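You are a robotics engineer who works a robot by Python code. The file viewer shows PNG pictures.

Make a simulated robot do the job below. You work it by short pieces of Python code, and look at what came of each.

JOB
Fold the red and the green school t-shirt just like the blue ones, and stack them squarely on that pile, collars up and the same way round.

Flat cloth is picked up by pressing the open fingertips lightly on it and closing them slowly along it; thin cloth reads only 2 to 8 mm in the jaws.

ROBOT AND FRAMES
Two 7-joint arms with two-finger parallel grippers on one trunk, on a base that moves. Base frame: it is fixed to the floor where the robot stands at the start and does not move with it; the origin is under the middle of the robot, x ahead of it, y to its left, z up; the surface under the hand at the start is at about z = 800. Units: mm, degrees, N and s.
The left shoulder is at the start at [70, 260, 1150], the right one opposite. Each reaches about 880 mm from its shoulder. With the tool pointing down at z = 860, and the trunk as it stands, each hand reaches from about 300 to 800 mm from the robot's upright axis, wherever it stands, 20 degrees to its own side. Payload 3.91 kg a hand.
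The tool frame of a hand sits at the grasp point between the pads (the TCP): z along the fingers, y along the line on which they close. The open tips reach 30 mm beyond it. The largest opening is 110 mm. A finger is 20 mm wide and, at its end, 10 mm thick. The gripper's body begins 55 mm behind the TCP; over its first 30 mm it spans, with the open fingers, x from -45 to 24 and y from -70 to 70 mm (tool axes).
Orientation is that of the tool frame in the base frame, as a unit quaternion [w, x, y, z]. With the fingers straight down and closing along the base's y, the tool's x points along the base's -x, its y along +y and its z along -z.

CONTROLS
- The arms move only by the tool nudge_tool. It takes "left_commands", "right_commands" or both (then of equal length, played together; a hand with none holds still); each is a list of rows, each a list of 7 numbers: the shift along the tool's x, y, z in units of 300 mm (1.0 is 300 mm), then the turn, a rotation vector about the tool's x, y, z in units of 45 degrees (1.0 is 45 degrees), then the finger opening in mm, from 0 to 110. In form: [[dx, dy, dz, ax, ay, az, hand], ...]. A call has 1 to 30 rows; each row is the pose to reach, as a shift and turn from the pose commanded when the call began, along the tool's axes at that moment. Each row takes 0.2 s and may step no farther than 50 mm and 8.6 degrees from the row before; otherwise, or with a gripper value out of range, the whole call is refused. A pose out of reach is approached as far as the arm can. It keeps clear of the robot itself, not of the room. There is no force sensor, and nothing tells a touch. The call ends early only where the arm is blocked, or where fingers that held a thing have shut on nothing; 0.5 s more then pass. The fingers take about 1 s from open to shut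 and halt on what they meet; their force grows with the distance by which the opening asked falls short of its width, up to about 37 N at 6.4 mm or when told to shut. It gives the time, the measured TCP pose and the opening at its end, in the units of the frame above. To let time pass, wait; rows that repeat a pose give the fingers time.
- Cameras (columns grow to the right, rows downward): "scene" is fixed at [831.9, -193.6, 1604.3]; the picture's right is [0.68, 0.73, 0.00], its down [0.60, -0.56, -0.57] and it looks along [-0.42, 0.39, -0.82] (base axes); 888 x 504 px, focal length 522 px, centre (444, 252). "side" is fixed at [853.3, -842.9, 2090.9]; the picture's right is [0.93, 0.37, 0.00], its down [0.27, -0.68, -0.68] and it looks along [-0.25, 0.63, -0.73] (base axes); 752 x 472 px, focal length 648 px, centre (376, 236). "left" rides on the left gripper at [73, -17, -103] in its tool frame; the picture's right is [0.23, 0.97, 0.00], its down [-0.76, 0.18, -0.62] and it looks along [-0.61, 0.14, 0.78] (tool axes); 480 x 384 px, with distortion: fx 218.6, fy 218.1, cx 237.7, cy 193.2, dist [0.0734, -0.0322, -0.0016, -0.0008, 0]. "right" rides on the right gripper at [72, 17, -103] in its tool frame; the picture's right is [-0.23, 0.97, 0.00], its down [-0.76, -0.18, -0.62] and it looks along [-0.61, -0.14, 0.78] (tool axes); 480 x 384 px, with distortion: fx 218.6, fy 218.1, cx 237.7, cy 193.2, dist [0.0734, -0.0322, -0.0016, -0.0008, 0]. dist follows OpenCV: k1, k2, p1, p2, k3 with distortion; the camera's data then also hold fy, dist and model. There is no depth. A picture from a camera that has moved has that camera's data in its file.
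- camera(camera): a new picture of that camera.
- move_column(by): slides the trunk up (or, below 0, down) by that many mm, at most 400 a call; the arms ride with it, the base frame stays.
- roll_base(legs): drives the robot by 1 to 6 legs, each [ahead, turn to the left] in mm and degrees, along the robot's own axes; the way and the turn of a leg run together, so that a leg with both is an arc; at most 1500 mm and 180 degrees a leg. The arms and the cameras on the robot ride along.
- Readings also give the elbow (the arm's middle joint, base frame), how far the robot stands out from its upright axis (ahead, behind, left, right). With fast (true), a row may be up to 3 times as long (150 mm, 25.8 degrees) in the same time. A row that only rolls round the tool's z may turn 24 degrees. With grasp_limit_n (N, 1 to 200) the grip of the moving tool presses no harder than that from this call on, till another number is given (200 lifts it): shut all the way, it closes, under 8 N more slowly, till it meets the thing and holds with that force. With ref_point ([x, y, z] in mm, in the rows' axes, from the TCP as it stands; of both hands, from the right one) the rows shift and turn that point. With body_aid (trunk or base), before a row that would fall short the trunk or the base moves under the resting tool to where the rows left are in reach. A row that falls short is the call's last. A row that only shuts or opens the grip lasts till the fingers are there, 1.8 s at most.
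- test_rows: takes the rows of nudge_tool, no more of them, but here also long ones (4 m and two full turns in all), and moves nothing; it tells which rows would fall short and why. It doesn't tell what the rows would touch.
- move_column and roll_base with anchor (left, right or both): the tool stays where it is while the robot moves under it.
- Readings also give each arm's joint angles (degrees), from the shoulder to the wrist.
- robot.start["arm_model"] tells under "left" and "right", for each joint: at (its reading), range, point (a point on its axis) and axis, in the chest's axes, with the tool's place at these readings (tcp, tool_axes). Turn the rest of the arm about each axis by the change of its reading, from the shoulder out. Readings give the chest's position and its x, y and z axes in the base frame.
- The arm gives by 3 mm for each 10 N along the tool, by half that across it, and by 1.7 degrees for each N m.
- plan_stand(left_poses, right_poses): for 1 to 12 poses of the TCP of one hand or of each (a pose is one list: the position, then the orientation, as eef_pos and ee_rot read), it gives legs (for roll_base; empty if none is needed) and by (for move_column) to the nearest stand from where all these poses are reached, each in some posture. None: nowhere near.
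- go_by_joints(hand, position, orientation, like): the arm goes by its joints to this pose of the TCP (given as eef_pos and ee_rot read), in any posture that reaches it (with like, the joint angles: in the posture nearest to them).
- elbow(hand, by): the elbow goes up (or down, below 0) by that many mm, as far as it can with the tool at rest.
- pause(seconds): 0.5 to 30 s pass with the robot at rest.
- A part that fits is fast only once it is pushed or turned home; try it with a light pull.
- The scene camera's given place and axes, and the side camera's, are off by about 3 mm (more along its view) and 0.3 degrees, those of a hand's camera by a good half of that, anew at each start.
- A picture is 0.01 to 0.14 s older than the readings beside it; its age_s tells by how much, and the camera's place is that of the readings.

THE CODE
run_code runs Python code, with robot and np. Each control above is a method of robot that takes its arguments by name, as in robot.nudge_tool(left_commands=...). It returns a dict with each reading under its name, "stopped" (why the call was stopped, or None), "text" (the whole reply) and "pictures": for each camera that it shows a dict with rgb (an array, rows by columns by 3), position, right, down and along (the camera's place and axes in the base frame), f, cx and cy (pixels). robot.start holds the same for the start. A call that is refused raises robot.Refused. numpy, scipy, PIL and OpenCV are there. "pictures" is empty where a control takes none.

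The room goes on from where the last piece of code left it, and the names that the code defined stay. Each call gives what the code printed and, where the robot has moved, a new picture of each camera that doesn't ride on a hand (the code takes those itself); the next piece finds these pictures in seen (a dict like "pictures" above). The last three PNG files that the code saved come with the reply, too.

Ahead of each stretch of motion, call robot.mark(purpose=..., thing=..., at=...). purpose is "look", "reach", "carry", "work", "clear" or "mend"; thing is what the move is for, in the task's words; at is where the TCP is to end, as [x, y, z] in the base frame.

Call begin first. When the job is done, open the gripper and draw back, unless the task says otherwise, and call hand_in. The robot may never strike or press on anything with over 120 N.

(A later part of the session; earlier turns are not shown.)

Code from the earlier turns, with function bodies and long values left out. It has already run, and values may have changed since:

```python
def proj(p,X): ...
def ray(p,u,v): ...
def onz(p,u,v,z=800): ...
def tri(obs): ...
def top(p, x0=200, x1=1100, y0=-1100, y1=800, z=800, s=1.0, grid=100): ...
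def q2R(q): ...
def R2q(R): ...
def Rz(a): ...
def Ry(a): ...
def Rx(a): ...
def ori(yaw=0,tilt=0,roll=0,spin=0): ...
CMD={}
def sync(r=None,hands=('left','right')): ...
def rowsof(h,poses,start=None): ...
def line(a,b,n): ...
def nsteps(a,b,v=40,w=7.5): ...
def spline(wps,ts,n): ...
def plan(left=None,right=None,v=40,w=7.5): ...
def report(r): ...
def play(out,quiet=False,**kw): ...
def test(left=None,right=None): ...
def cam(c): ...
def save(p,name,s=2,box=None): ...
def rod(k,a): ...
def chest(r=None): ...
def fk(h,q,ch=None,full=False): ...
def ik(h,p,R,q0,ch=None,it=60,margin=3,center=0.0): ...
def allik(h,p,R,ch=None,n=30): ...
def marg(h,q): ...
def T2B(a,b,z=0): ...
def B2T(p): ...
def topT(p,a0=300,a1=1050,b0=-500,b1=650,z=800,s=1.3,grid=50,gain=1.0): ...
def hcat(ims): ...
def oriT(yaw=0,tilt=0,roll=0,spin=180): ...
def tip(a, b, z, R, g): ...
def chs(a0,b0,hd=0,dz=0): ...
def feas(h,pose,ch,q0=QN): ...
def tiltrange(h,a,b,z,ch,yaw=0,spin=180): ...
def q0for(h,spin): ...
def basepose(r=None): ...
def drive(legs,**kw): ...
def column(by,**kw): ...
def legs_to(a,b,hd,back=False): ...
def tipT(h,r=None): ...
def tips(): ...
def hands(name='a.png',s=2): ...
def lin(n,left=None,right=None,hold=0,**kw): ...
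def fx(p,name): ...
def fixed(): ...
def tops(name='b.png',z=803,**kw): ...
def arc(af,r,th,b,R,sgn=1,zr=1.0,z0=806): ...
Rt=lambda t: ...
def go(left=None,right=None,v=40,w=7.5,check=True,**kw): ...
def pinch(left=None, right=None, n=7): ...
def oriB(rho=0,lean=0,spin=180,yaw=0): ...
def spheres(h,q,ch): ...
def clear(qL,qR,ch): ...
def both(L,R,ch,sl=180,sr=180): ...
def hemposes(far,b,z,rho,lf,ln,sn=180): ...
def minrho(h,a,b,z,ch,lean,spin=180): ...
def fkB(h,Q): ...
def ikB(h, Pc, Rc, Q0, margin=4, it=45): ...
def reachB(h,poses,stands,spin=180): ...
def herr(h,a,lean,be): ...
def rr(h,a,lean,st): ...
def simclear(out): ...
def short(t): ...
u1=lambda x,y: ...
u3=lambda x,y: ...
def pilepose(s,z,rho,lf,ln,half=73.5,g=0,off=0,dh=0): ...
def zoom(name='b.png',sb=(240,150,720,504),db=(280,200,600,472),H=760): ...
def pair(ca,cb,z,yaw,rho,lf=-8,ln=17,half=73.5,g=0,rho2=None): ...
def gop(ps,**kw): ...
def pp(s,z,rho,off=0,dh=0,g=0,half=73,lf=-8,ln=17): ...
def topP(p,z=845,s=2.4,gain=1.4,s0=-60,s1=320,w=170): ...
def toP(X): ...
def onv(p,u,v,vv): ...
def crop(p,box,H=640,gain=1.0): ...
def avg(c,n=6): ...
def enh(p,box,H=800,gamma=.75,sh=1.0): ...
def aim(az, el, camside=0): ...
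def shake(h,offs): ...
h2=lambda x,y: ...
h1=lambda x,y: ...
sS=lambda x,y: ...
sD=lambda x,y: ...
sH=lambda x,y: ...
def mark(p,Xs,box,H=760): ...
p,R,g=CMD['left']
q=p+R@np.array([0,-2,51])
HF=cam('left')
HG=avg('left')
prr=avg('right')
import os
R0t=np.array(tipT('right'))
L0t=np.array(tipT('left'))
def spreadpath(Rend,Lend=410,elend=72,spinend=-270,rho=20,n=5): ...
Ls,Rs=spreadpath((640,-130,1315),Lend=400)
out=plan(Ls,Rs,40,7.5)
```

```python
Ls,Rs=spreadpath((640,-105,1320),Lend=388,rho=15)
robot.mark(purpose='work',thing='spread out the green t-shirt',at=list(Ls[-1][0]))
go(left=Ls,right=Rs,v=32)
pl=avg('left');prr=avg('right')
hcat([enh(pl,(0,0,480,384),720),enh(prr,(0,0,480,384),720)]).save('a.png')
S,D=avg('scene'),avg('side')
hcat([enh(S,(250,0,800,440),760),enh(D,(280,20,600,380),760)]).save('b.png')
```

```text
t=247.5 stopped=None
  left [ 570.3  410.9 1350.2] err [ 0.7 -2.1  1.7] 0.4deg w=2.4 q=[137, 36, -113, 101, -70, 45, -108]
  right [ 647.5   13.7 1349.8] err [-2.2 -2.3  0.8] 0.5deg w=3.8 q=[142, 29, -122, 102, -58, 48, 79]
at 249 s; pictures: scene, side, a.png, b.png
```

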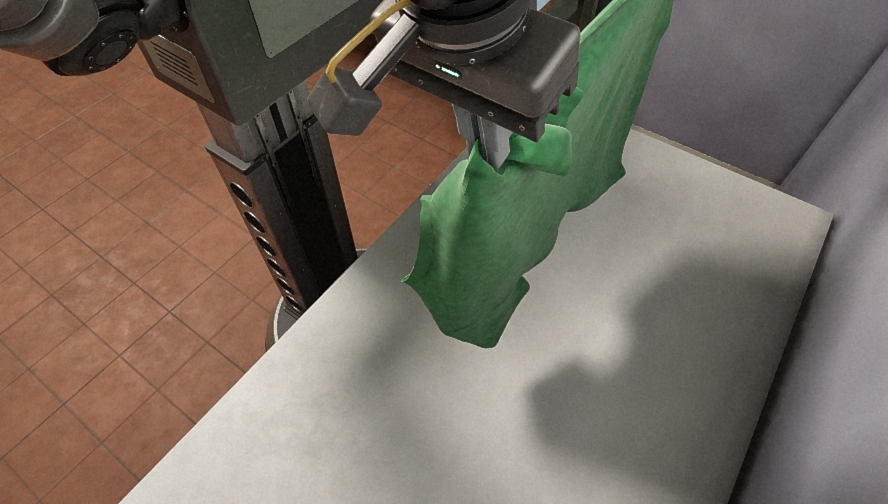

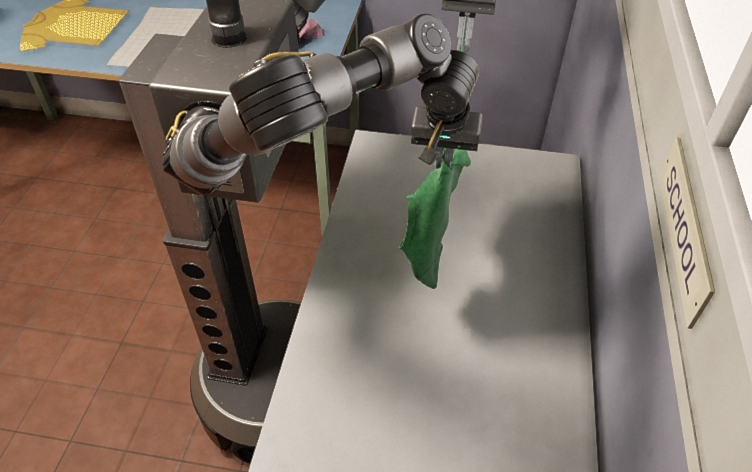

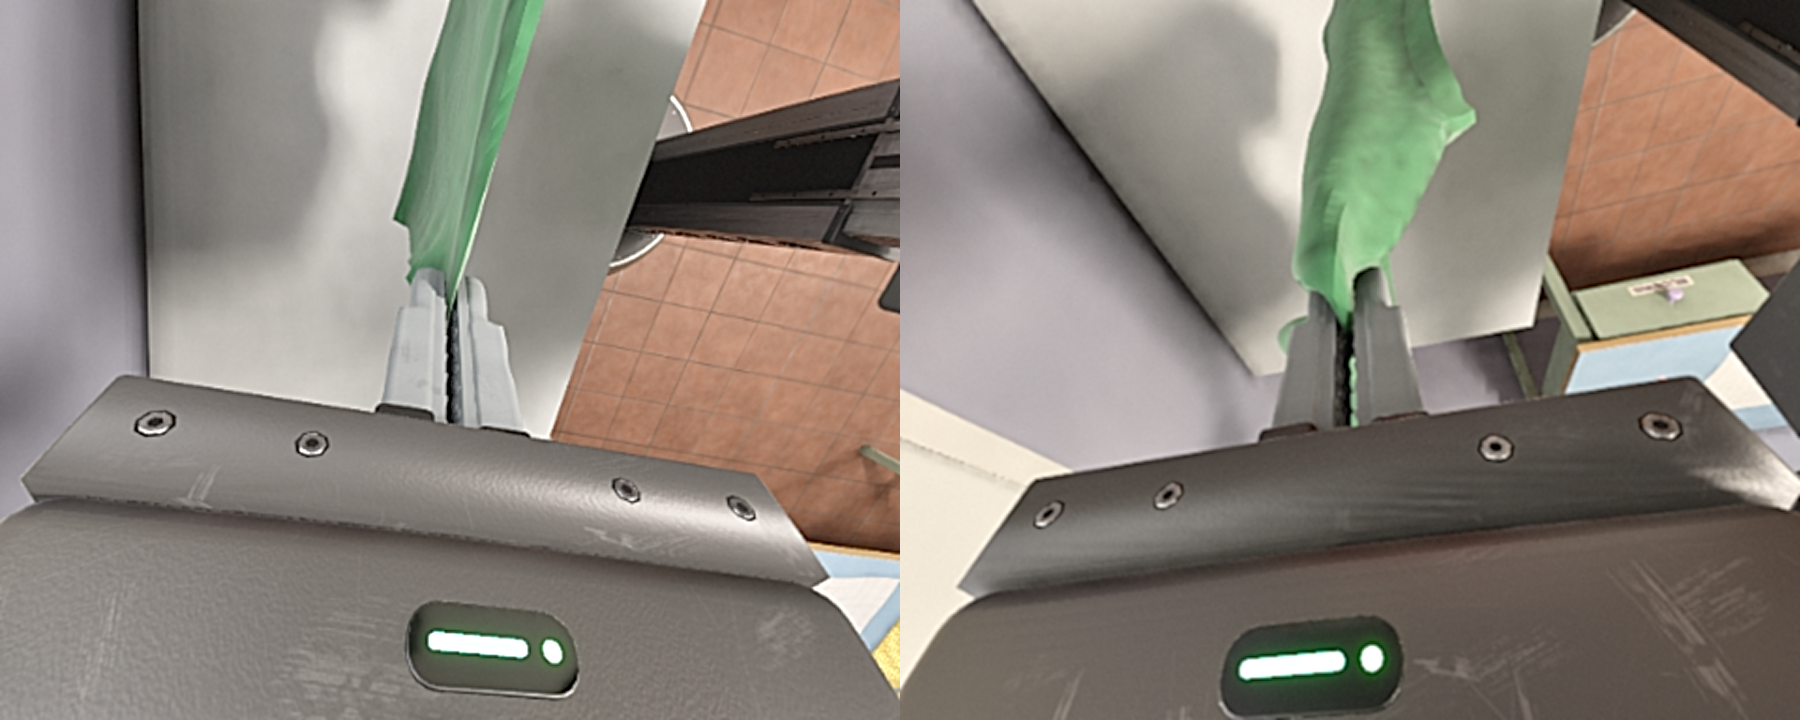

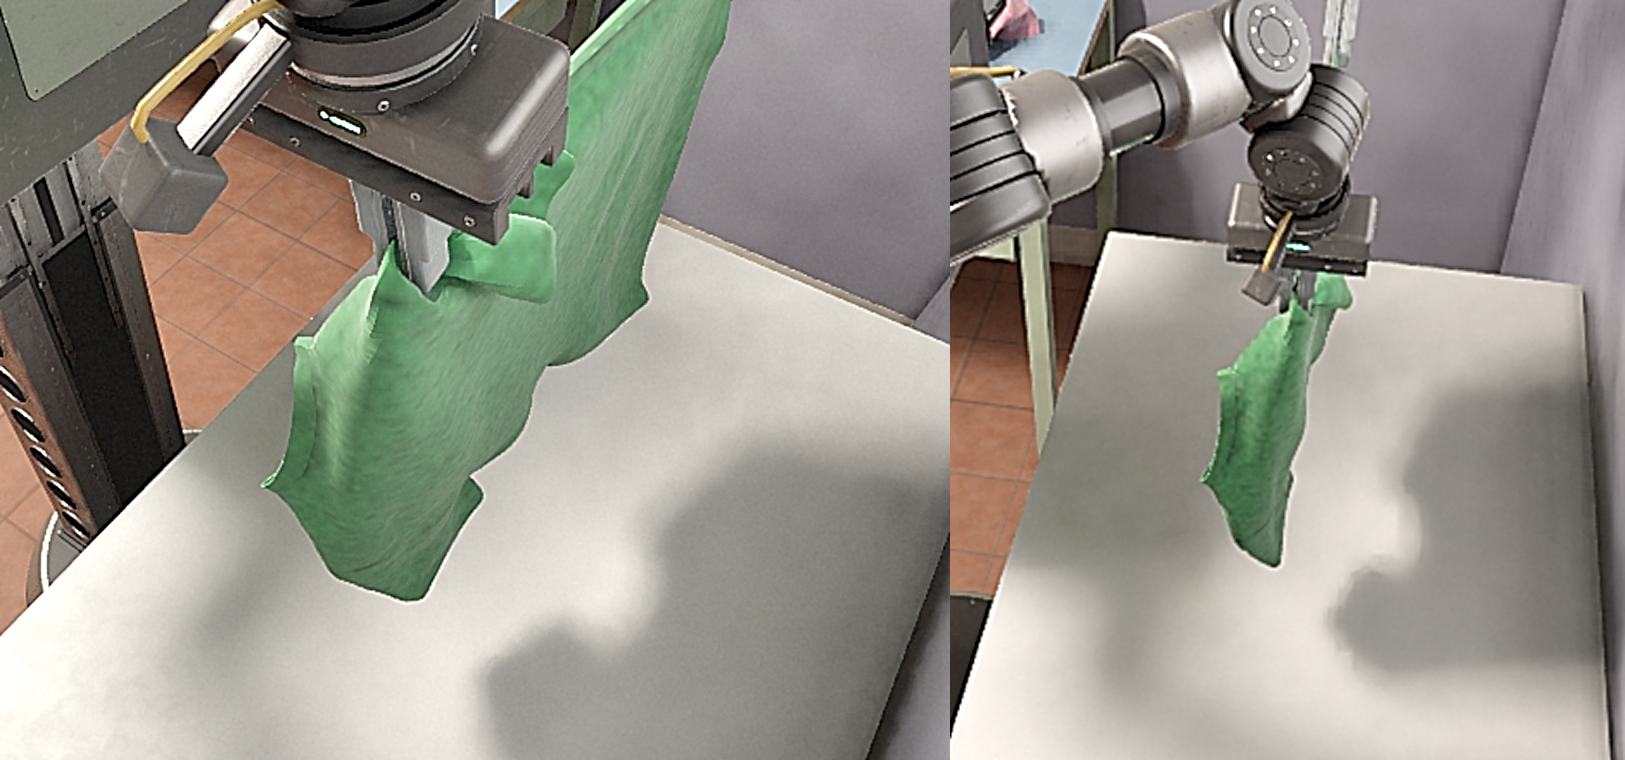

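```python
hcat([enh(S,(385,120,595,360),900),enh(D,(390,140,490,300),900)]).save('a.png')
def zp(u,v,box,H): k=H/(box[3]-box[1]);return box[0]+u/k,box[1]+v/k
bs,bd=(250,0,800,440),(280,20,600,380)
for nm,s_,d_ in [('collar A',(297,339),(1217-950,372)),('collar B',(263,485),(1200-950,479)),('sleeve B tip',(420,600),(1278-950,566)),('sleeve B low',(482,488),(1294-950,475))]:
    X,res=tri([(S,*zp(*s_,bs,760)),(D,*zp(*d_,bd,760))]);print(nm,np.round(B2T(X)),res)
X,res=tri([(S,*zp(647,297,bs,760)),(pl,394/1.875,219/1.875)]);print('hem B',np.round(B2T(X)),res)
hcat([enh(prr,(180,0,340,170),800),enh(pl,(180,0,340,170),800)]).save('b.png')
```

```text
collar A [ 577. -116. 1245.] [array([-0.1, -0.5]), array([0.1, 0.2])]
collar B [ 569. -148. 1135.] [array([-0.2, -0.8]), array([0.2, 0.3])]
sleeve B tip [648. -60. 912.] [array([-0.2, -0.3]), array([0.1, 0.1])]
sleeve B low [649.  27. 969.] [array([0.8, 2. ]), array([-0.9, -1. ])]
hem B [ 673.  275. 1002.] [array([1. , 0.3]), array([0.8, 0. ])]
at 249 s; pictures: a.png, b.png
```

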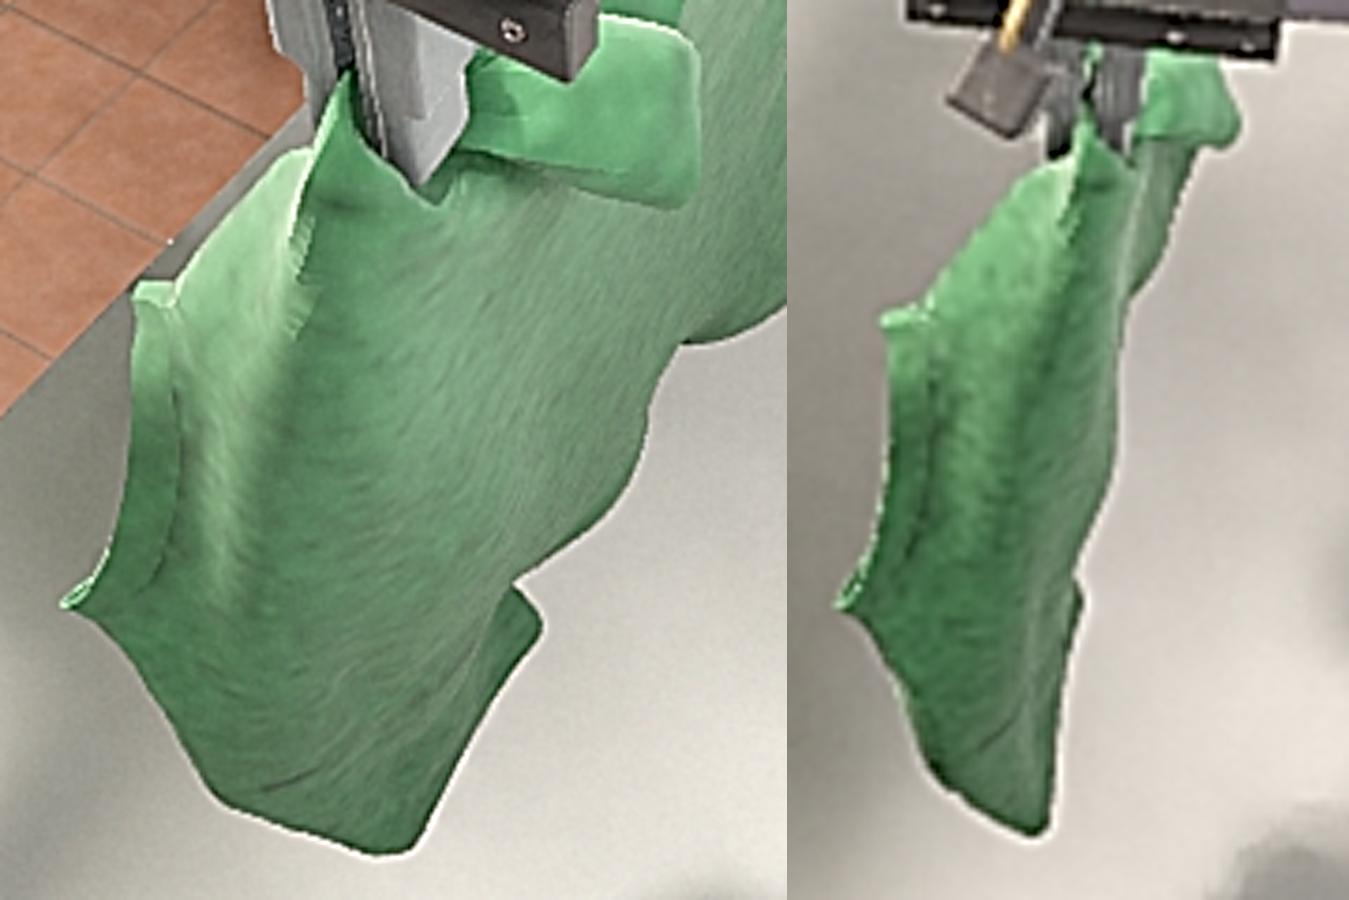

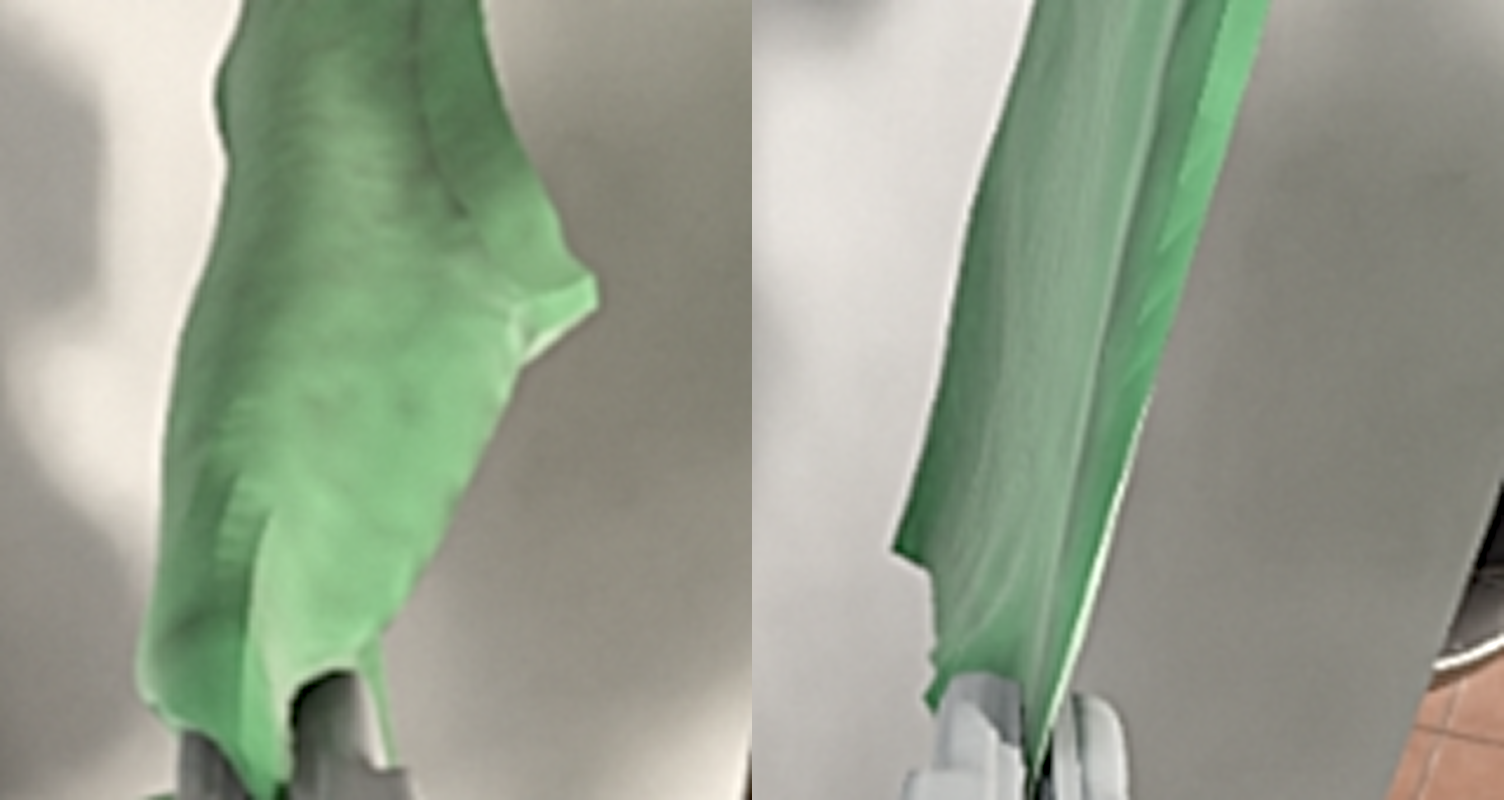

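```python
def laypose(a,z,tl,spinR=-180,bL=285,bR=-105,rhoL=-12,rhoR=8,da=12,g=0,tr=None):
    return tip(a,bL,z,oriB(rhoL,tl,-270),g),tip(a+da,bR,z,oriB(rhoR,tl if tr is None else tr,spinR),g)
for a,tl in[(900,25),(930,30),(940,40),(950,45)]:
    L,R=laypose(a,1220,tl,da=0);print(a,tl,both(L,R,chest(),-270,-180))
for a,z,tl in[(700,990,25),(600,890,22),(500,812,20),(500,812,10),(485,812,20)]:
    L,R=laypose(a,z,tl);print(a,z,tl,both(L,R,chest(),-270,-180))
```

```text
900 25 (24, 17, 259, 143)
930 30 (27, 18, 257, 144)
940 40 (31, 22, 253, 158)
950 45 (34, 24, 251, 162)
700 990 25 (25, 21, 259, 184)
600 890 22 (23, 22, 259, 179)
500 812 20 (21, 24, 260, 165)
500 812 10 (25, 23, 261, 169)
485 812 20 (19, 22, 260, 161)
at 249 s; pictures: none, as the robot has not moved
```

```python
W=[laypose(780,1295,12,spinR=-230,rhoL=-15,rhoR=12,da=0,bL=284),laypose(925,1250,28,spinR=-185,da=0,bR=-107)]
out=plan([w[0] for w in W],[w[1] for w in W],30,7.5);simclear(out)
robot.mark(purpose='work',thing='lay the green t-shirt flat',at=list(W[-1][0][0]))
go(left=[w[0] for w in W],right=[w[1] for w in W],v=30)
print(tips())
pl=avg('left');prr=avg('right')
hcat([enh(pl,(0,0,480,384),720),enh(prr,(0,0,480,384),720)]).save('a.png')
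S,D=avg('scene'),avg('side')
hcat([enh(S,(400,100,888,504),760),enh(D,(380,20,700,380),760)]).save('b.png')
```

```text
clearance arms 259 chest 131 ik err 0
t=252.3 stopped=None
  left [ 837.4  466.3 1274.5] err [ 1.9  1.5 -1.4] 0.5deg w=2.4 q=[118, 16, -125, 55, -51, 26, -126]
  right [ 915.    72.3 1278.5] err [0.2 0.8 2.3] 0.3deg w=3.8 q=[118, 10, -128, 53, -52, 26, -29]
  tips [[926.9, 286.0, 1248.5], [925.4, -106.2, 1252.3]]
None
at 254 s; pictures: scene, side, a.png, b.png
```

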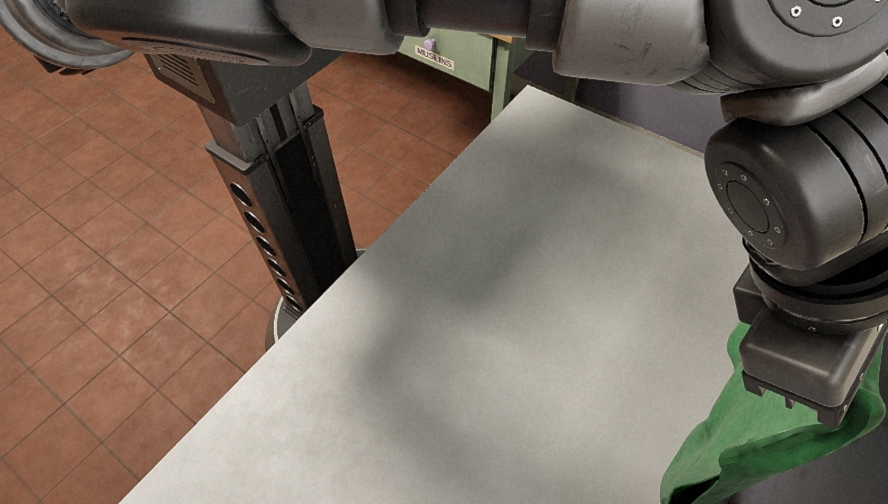

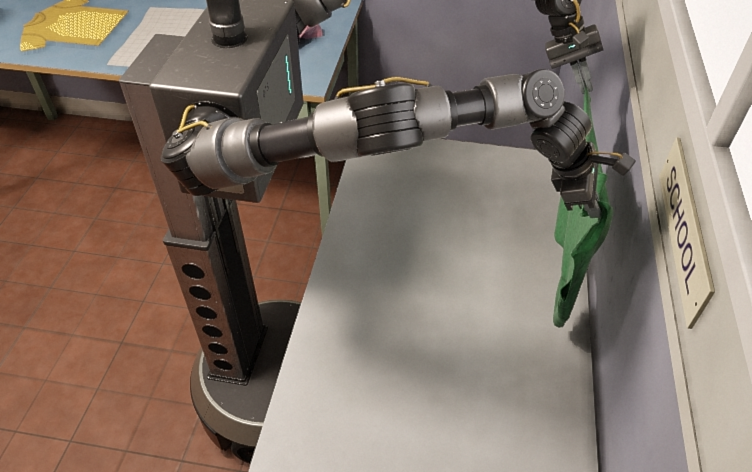

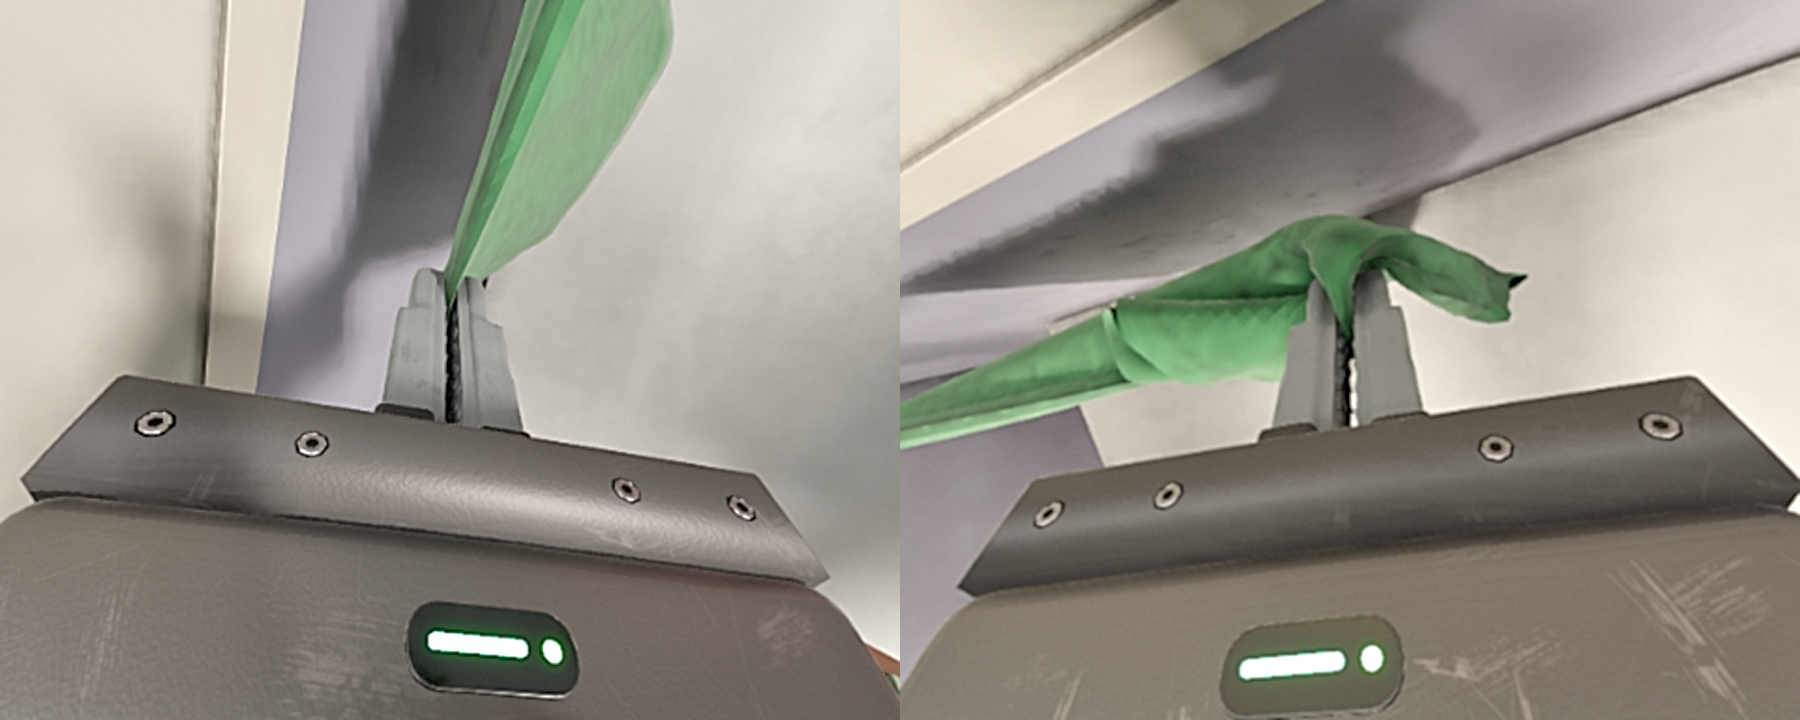

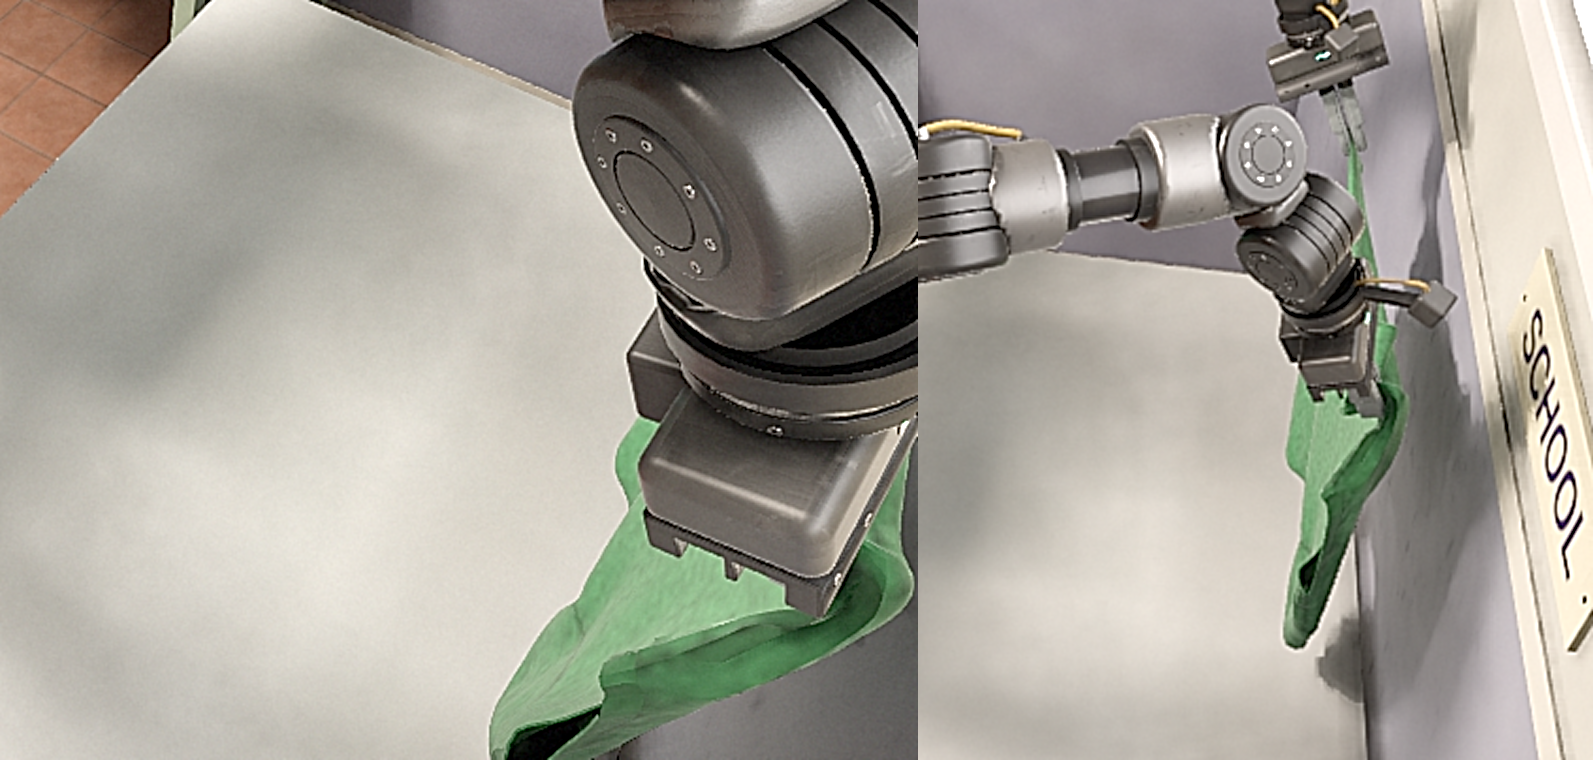

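```python
pts=[(915,1205,28),(800,1078,28),(690,965,28),(595,880,28),(530,833,28),(492,817,28)]
W=[laypose(a,z,tl,spinR=-180,da=min(16,(925-a)*0.1),bR=-109,bL=285,rhoL=-8,rhoR=6,tr=tl-(925-a)*0.04) for a,z,tl in pts]
out=plan([w[0] for w in W],[w[1] for w in W],28,7.5);simclear(out)
robot.mark(purpose='work',thing='lay the green t-shirt flat',at=list(W[-1][0][0]))
go(left=[w[0] for w in W],right=[w[1] for w in W],v=28)
print(tips())
pl=avg('left');prr=avg('right')
hcat([enh(pl,(0,0,480,384),720),enh(prr,(0,0,480,384),720)]).save('a.png')
S,D=tops('b.png',a0=330,a1=1030,b0=-280,b1=380,s=1.35)
```

```text
clearance arms 248 chest 139 ik err 0
t=259.3 stopped=None
  left [410.3 376.9 844.3] err [-1.1 -0.6  1.1] 0.1deg w=2.4 q=[55, 44, -127, 126, 12, -70, -162]
  right [514.7 -10.3 847.8] err [0.  0.3 1.5] 0.4deg w=3.8 q=[72, 30, -123, 119, -49, -44, -11]
  tips [[490.7, 284.7, 818.0], [508.2, -108.7, 818.5]]
None
at 260 s; pictures: scene, side, a.png, b.png
```

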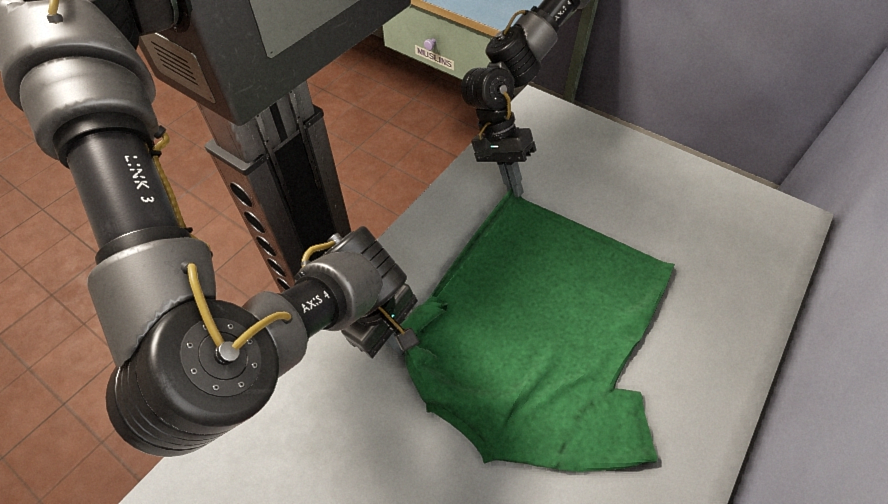

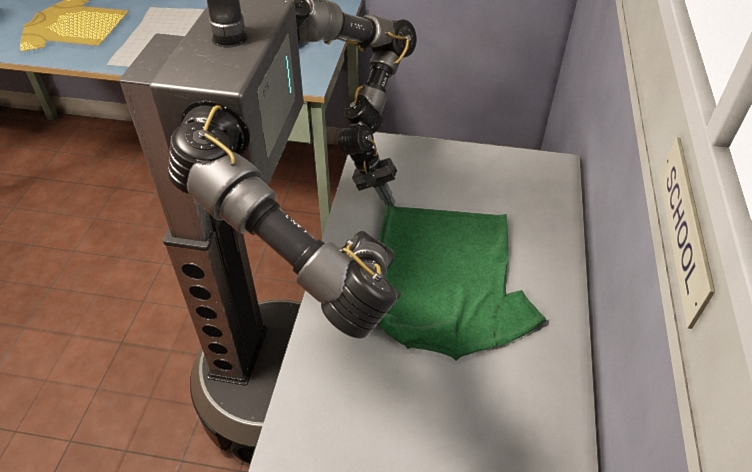

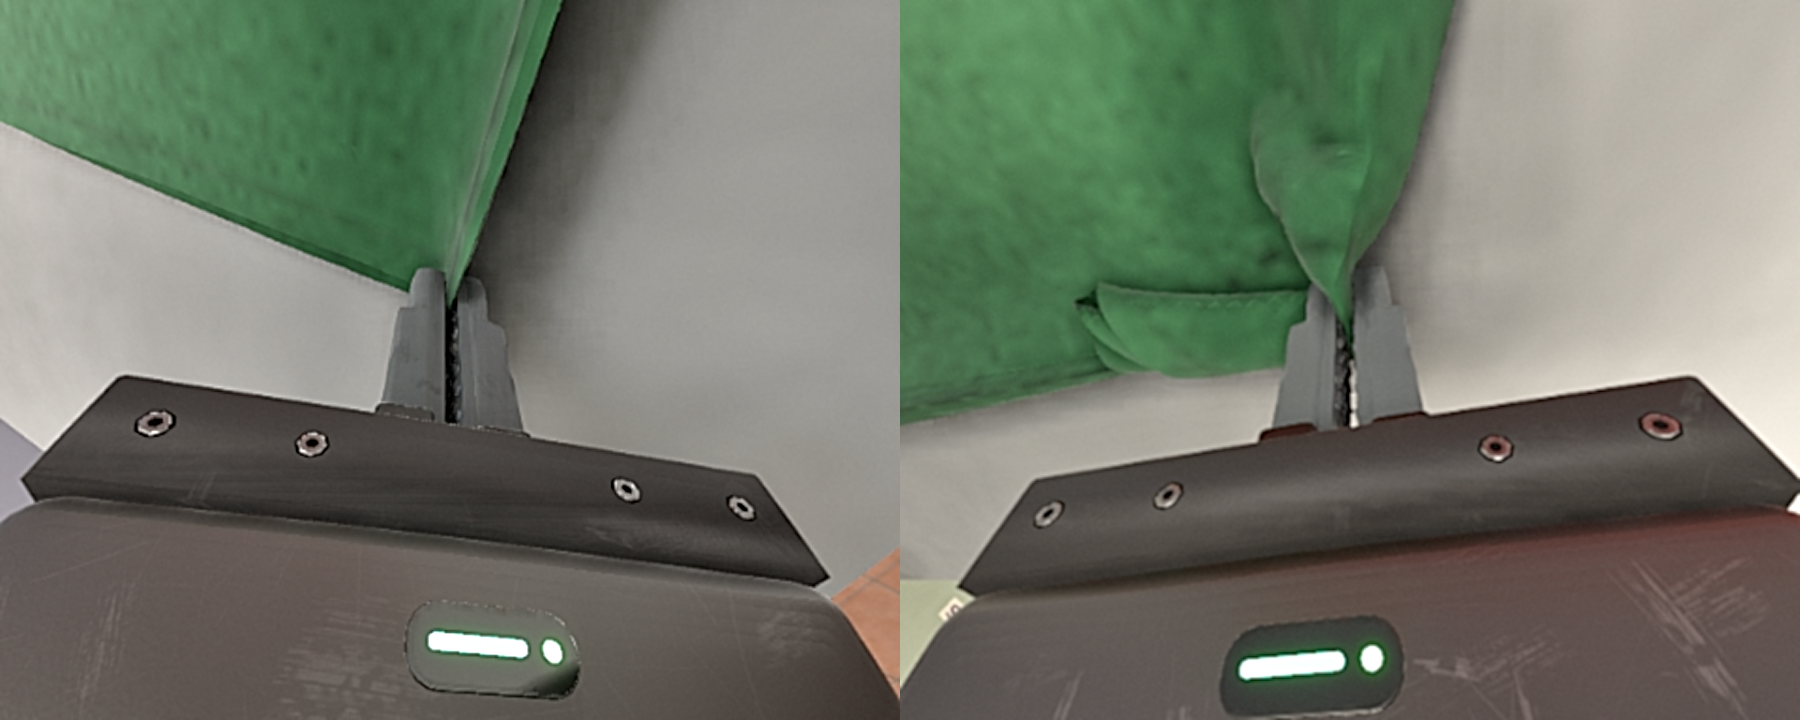

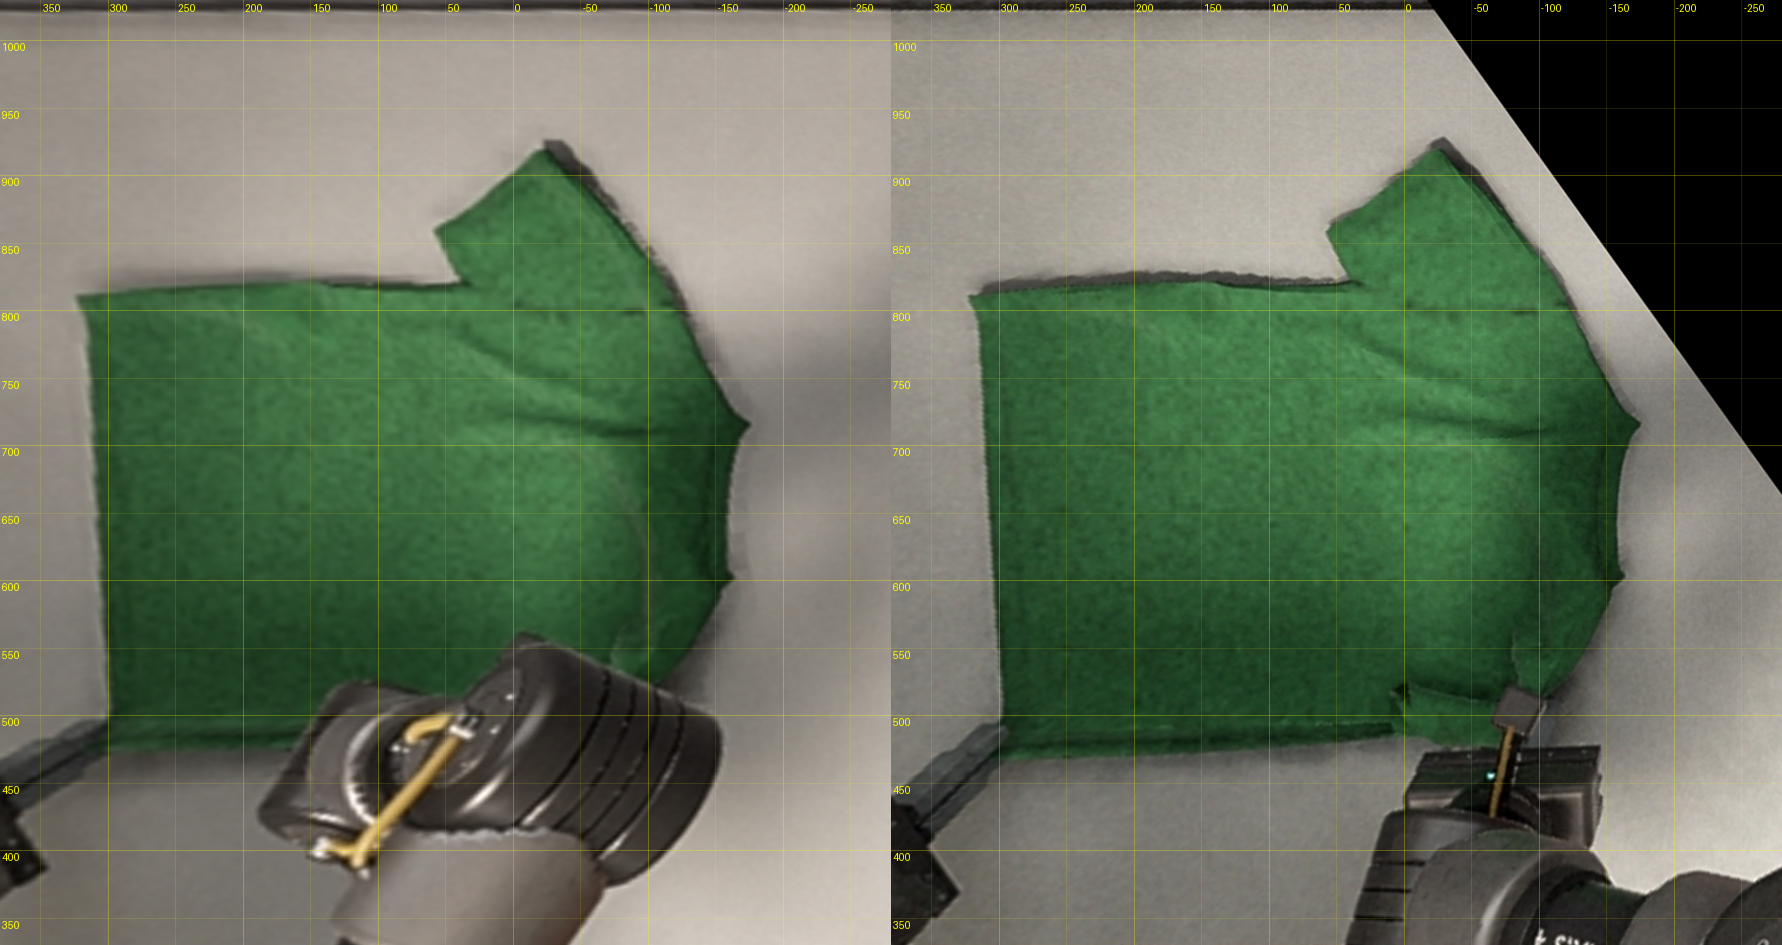

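```python
p,R,g=CMD['right']
robot.mark(purpose='clear',thing='shoulder of the green t-shirt',at=list(T2B(450,-90,960)))
lin(2,right=(p+np.array([0,0,-4]),R,26),hold=1)
go(right=[tip(503,-112,850,oriB(6,10,-180),30),tip(455,-85,930,oriB(4,6,-180),34)],v=30)
prr=avg('right')
hcat([enh(prr,(60,0,400,240),900)]).save('a.png')
S,D=tops('b.png',a0=330,a1=1030,b0=-280,b1=380,s=1.35)
```

```text
t=260.4 stopped=None
  left [410.6 377.5 843.8] err [-0.8  0.   0.6] 0.1deg w=2.4 q=[55, 44, -127, 126, 12, -70, -162]
  right [515.3 -10.1 843.3] err [0.6 0.5 1. ] 0.2deg w=25.9 q=[71, 30, -123, 118, -48, -44, -12]
t=262.5 stopped=None
  left [410.6 377.7 843.7] err [-0.8  0.2  0.5] 0.1deg w=2.4 q=[55, 44, -127, 126, 12, -70, -162]
  right [460.4   4.8 960.8] err [0.2 0.8 1. ] 0.4deg w=33.9 q=[88, 16, -124, 141, -68, -35, 30]
at 263 s; pictures: scene, side, a.png, b.png
```

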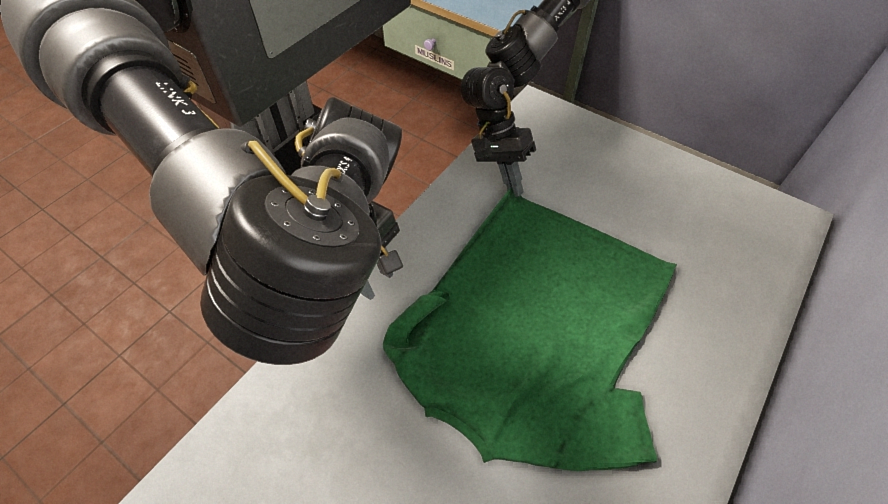

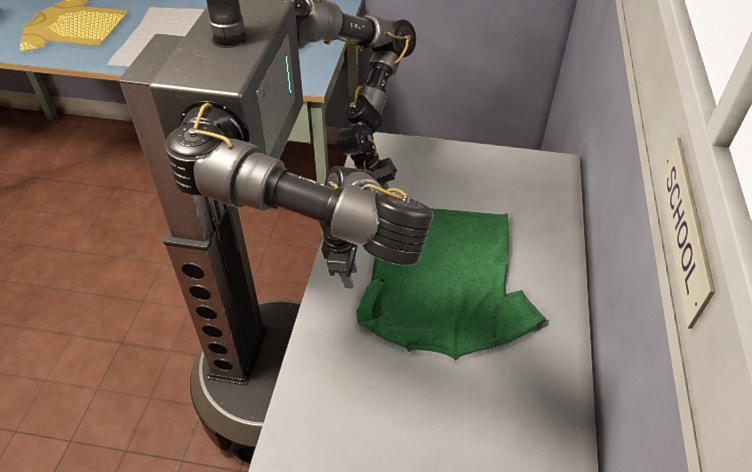

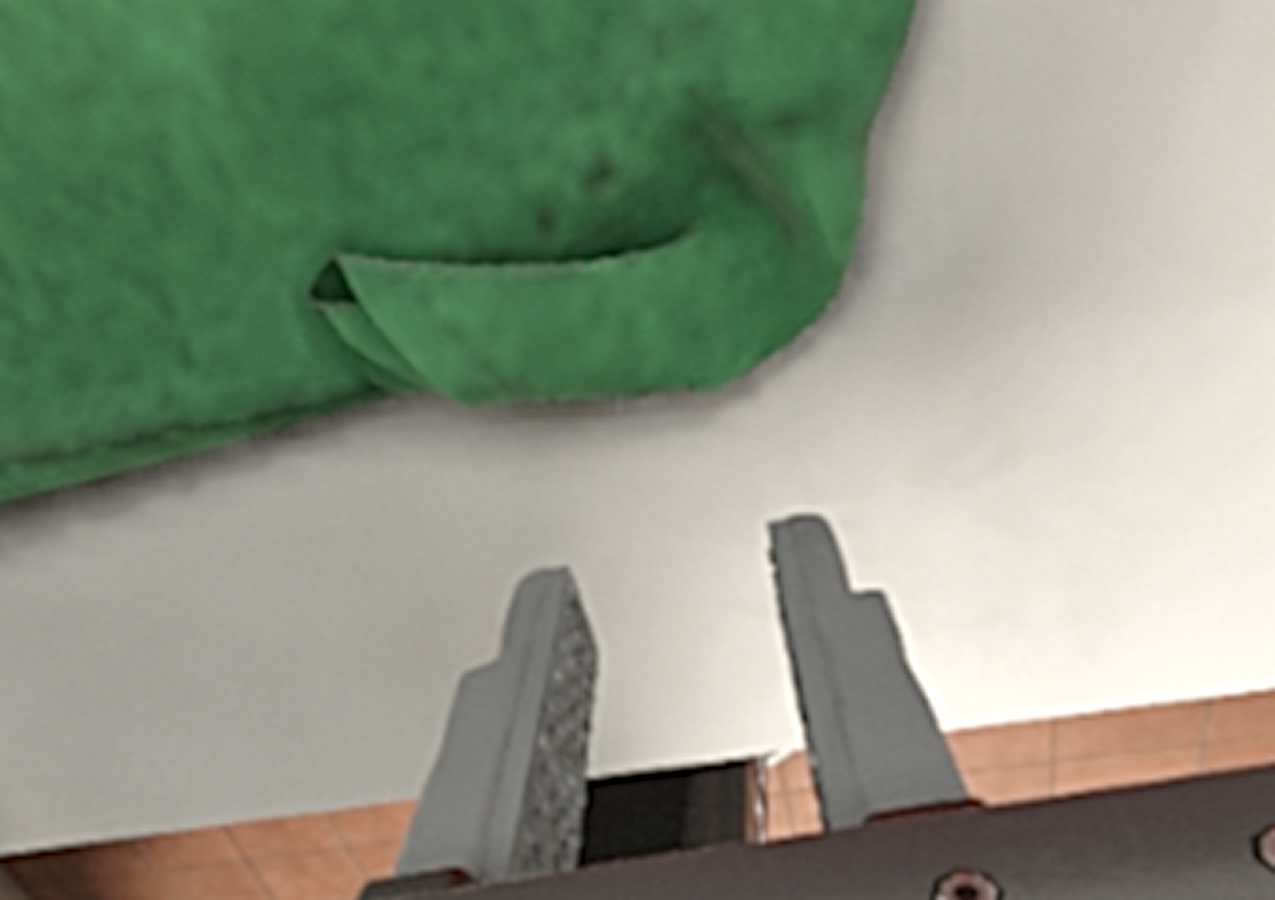

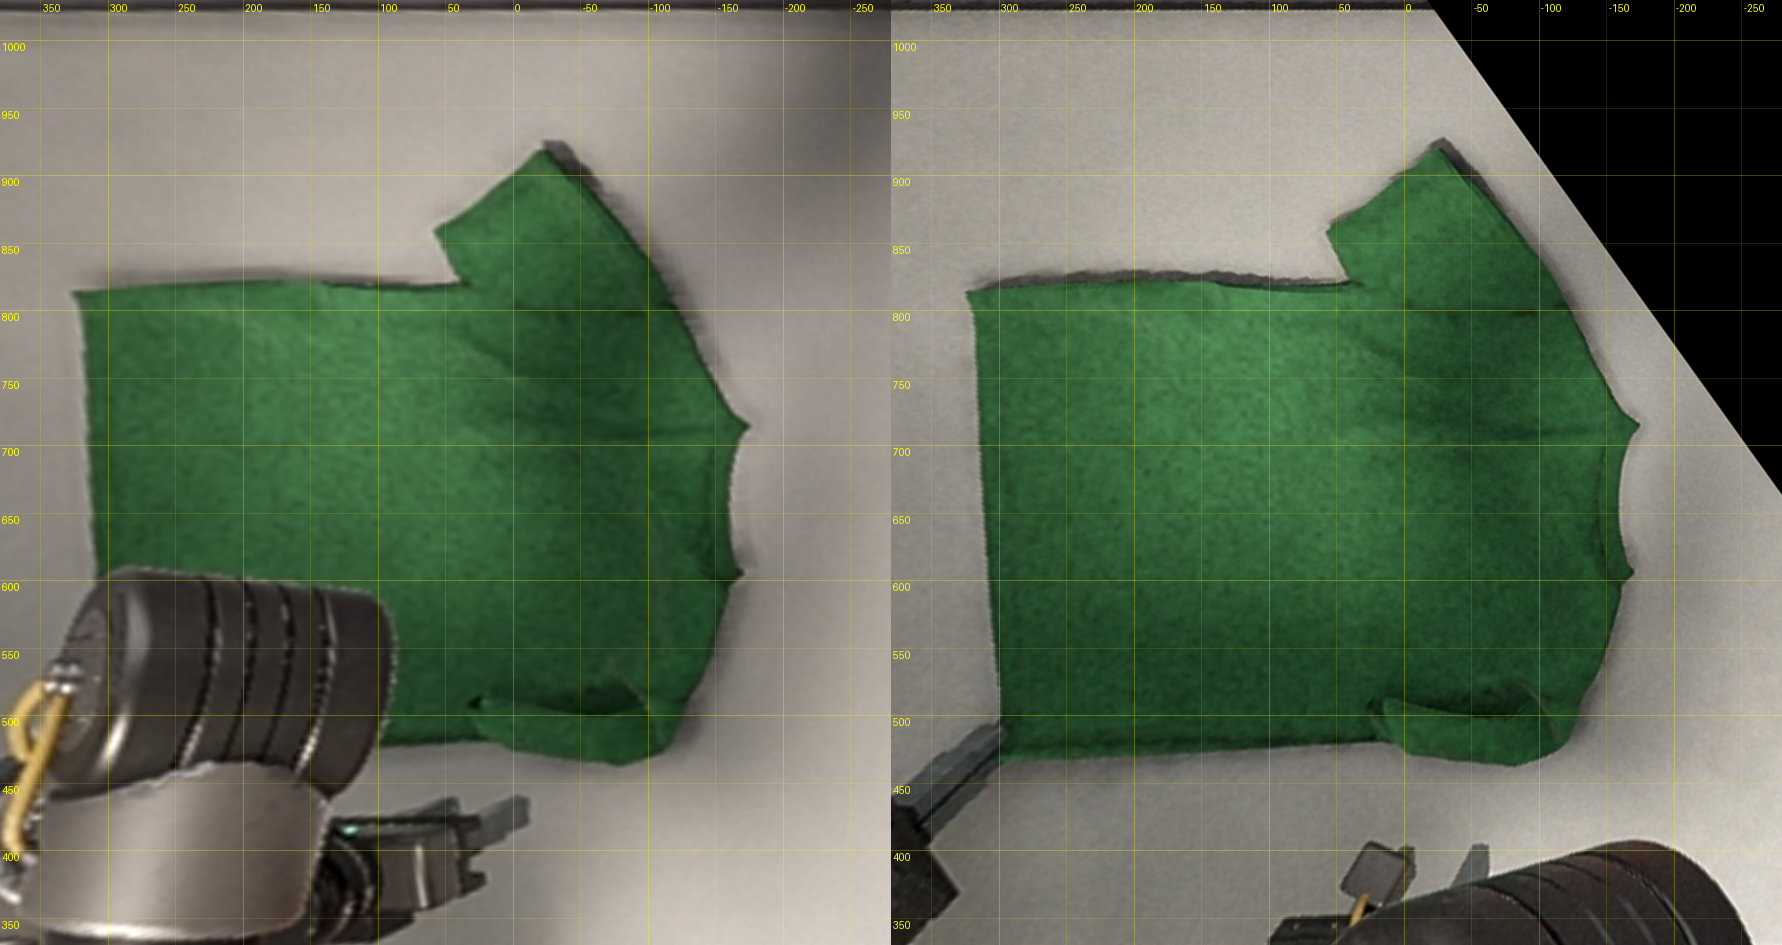

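```python
S,D=avg('scene'),avg('side');HR=prr
bs=(370,270,480,380);bd=(340,265,410,335);br=(130,30,310,130)
hcat([enh(S,bs,770,gamma=.6),enh(D,bd,770,gamma=.6)]).save('a.png')
enh(HR,br,800,gamma=.7).save('b.png')
```

```text
at 263 s; pictures: a.png, b.png
```

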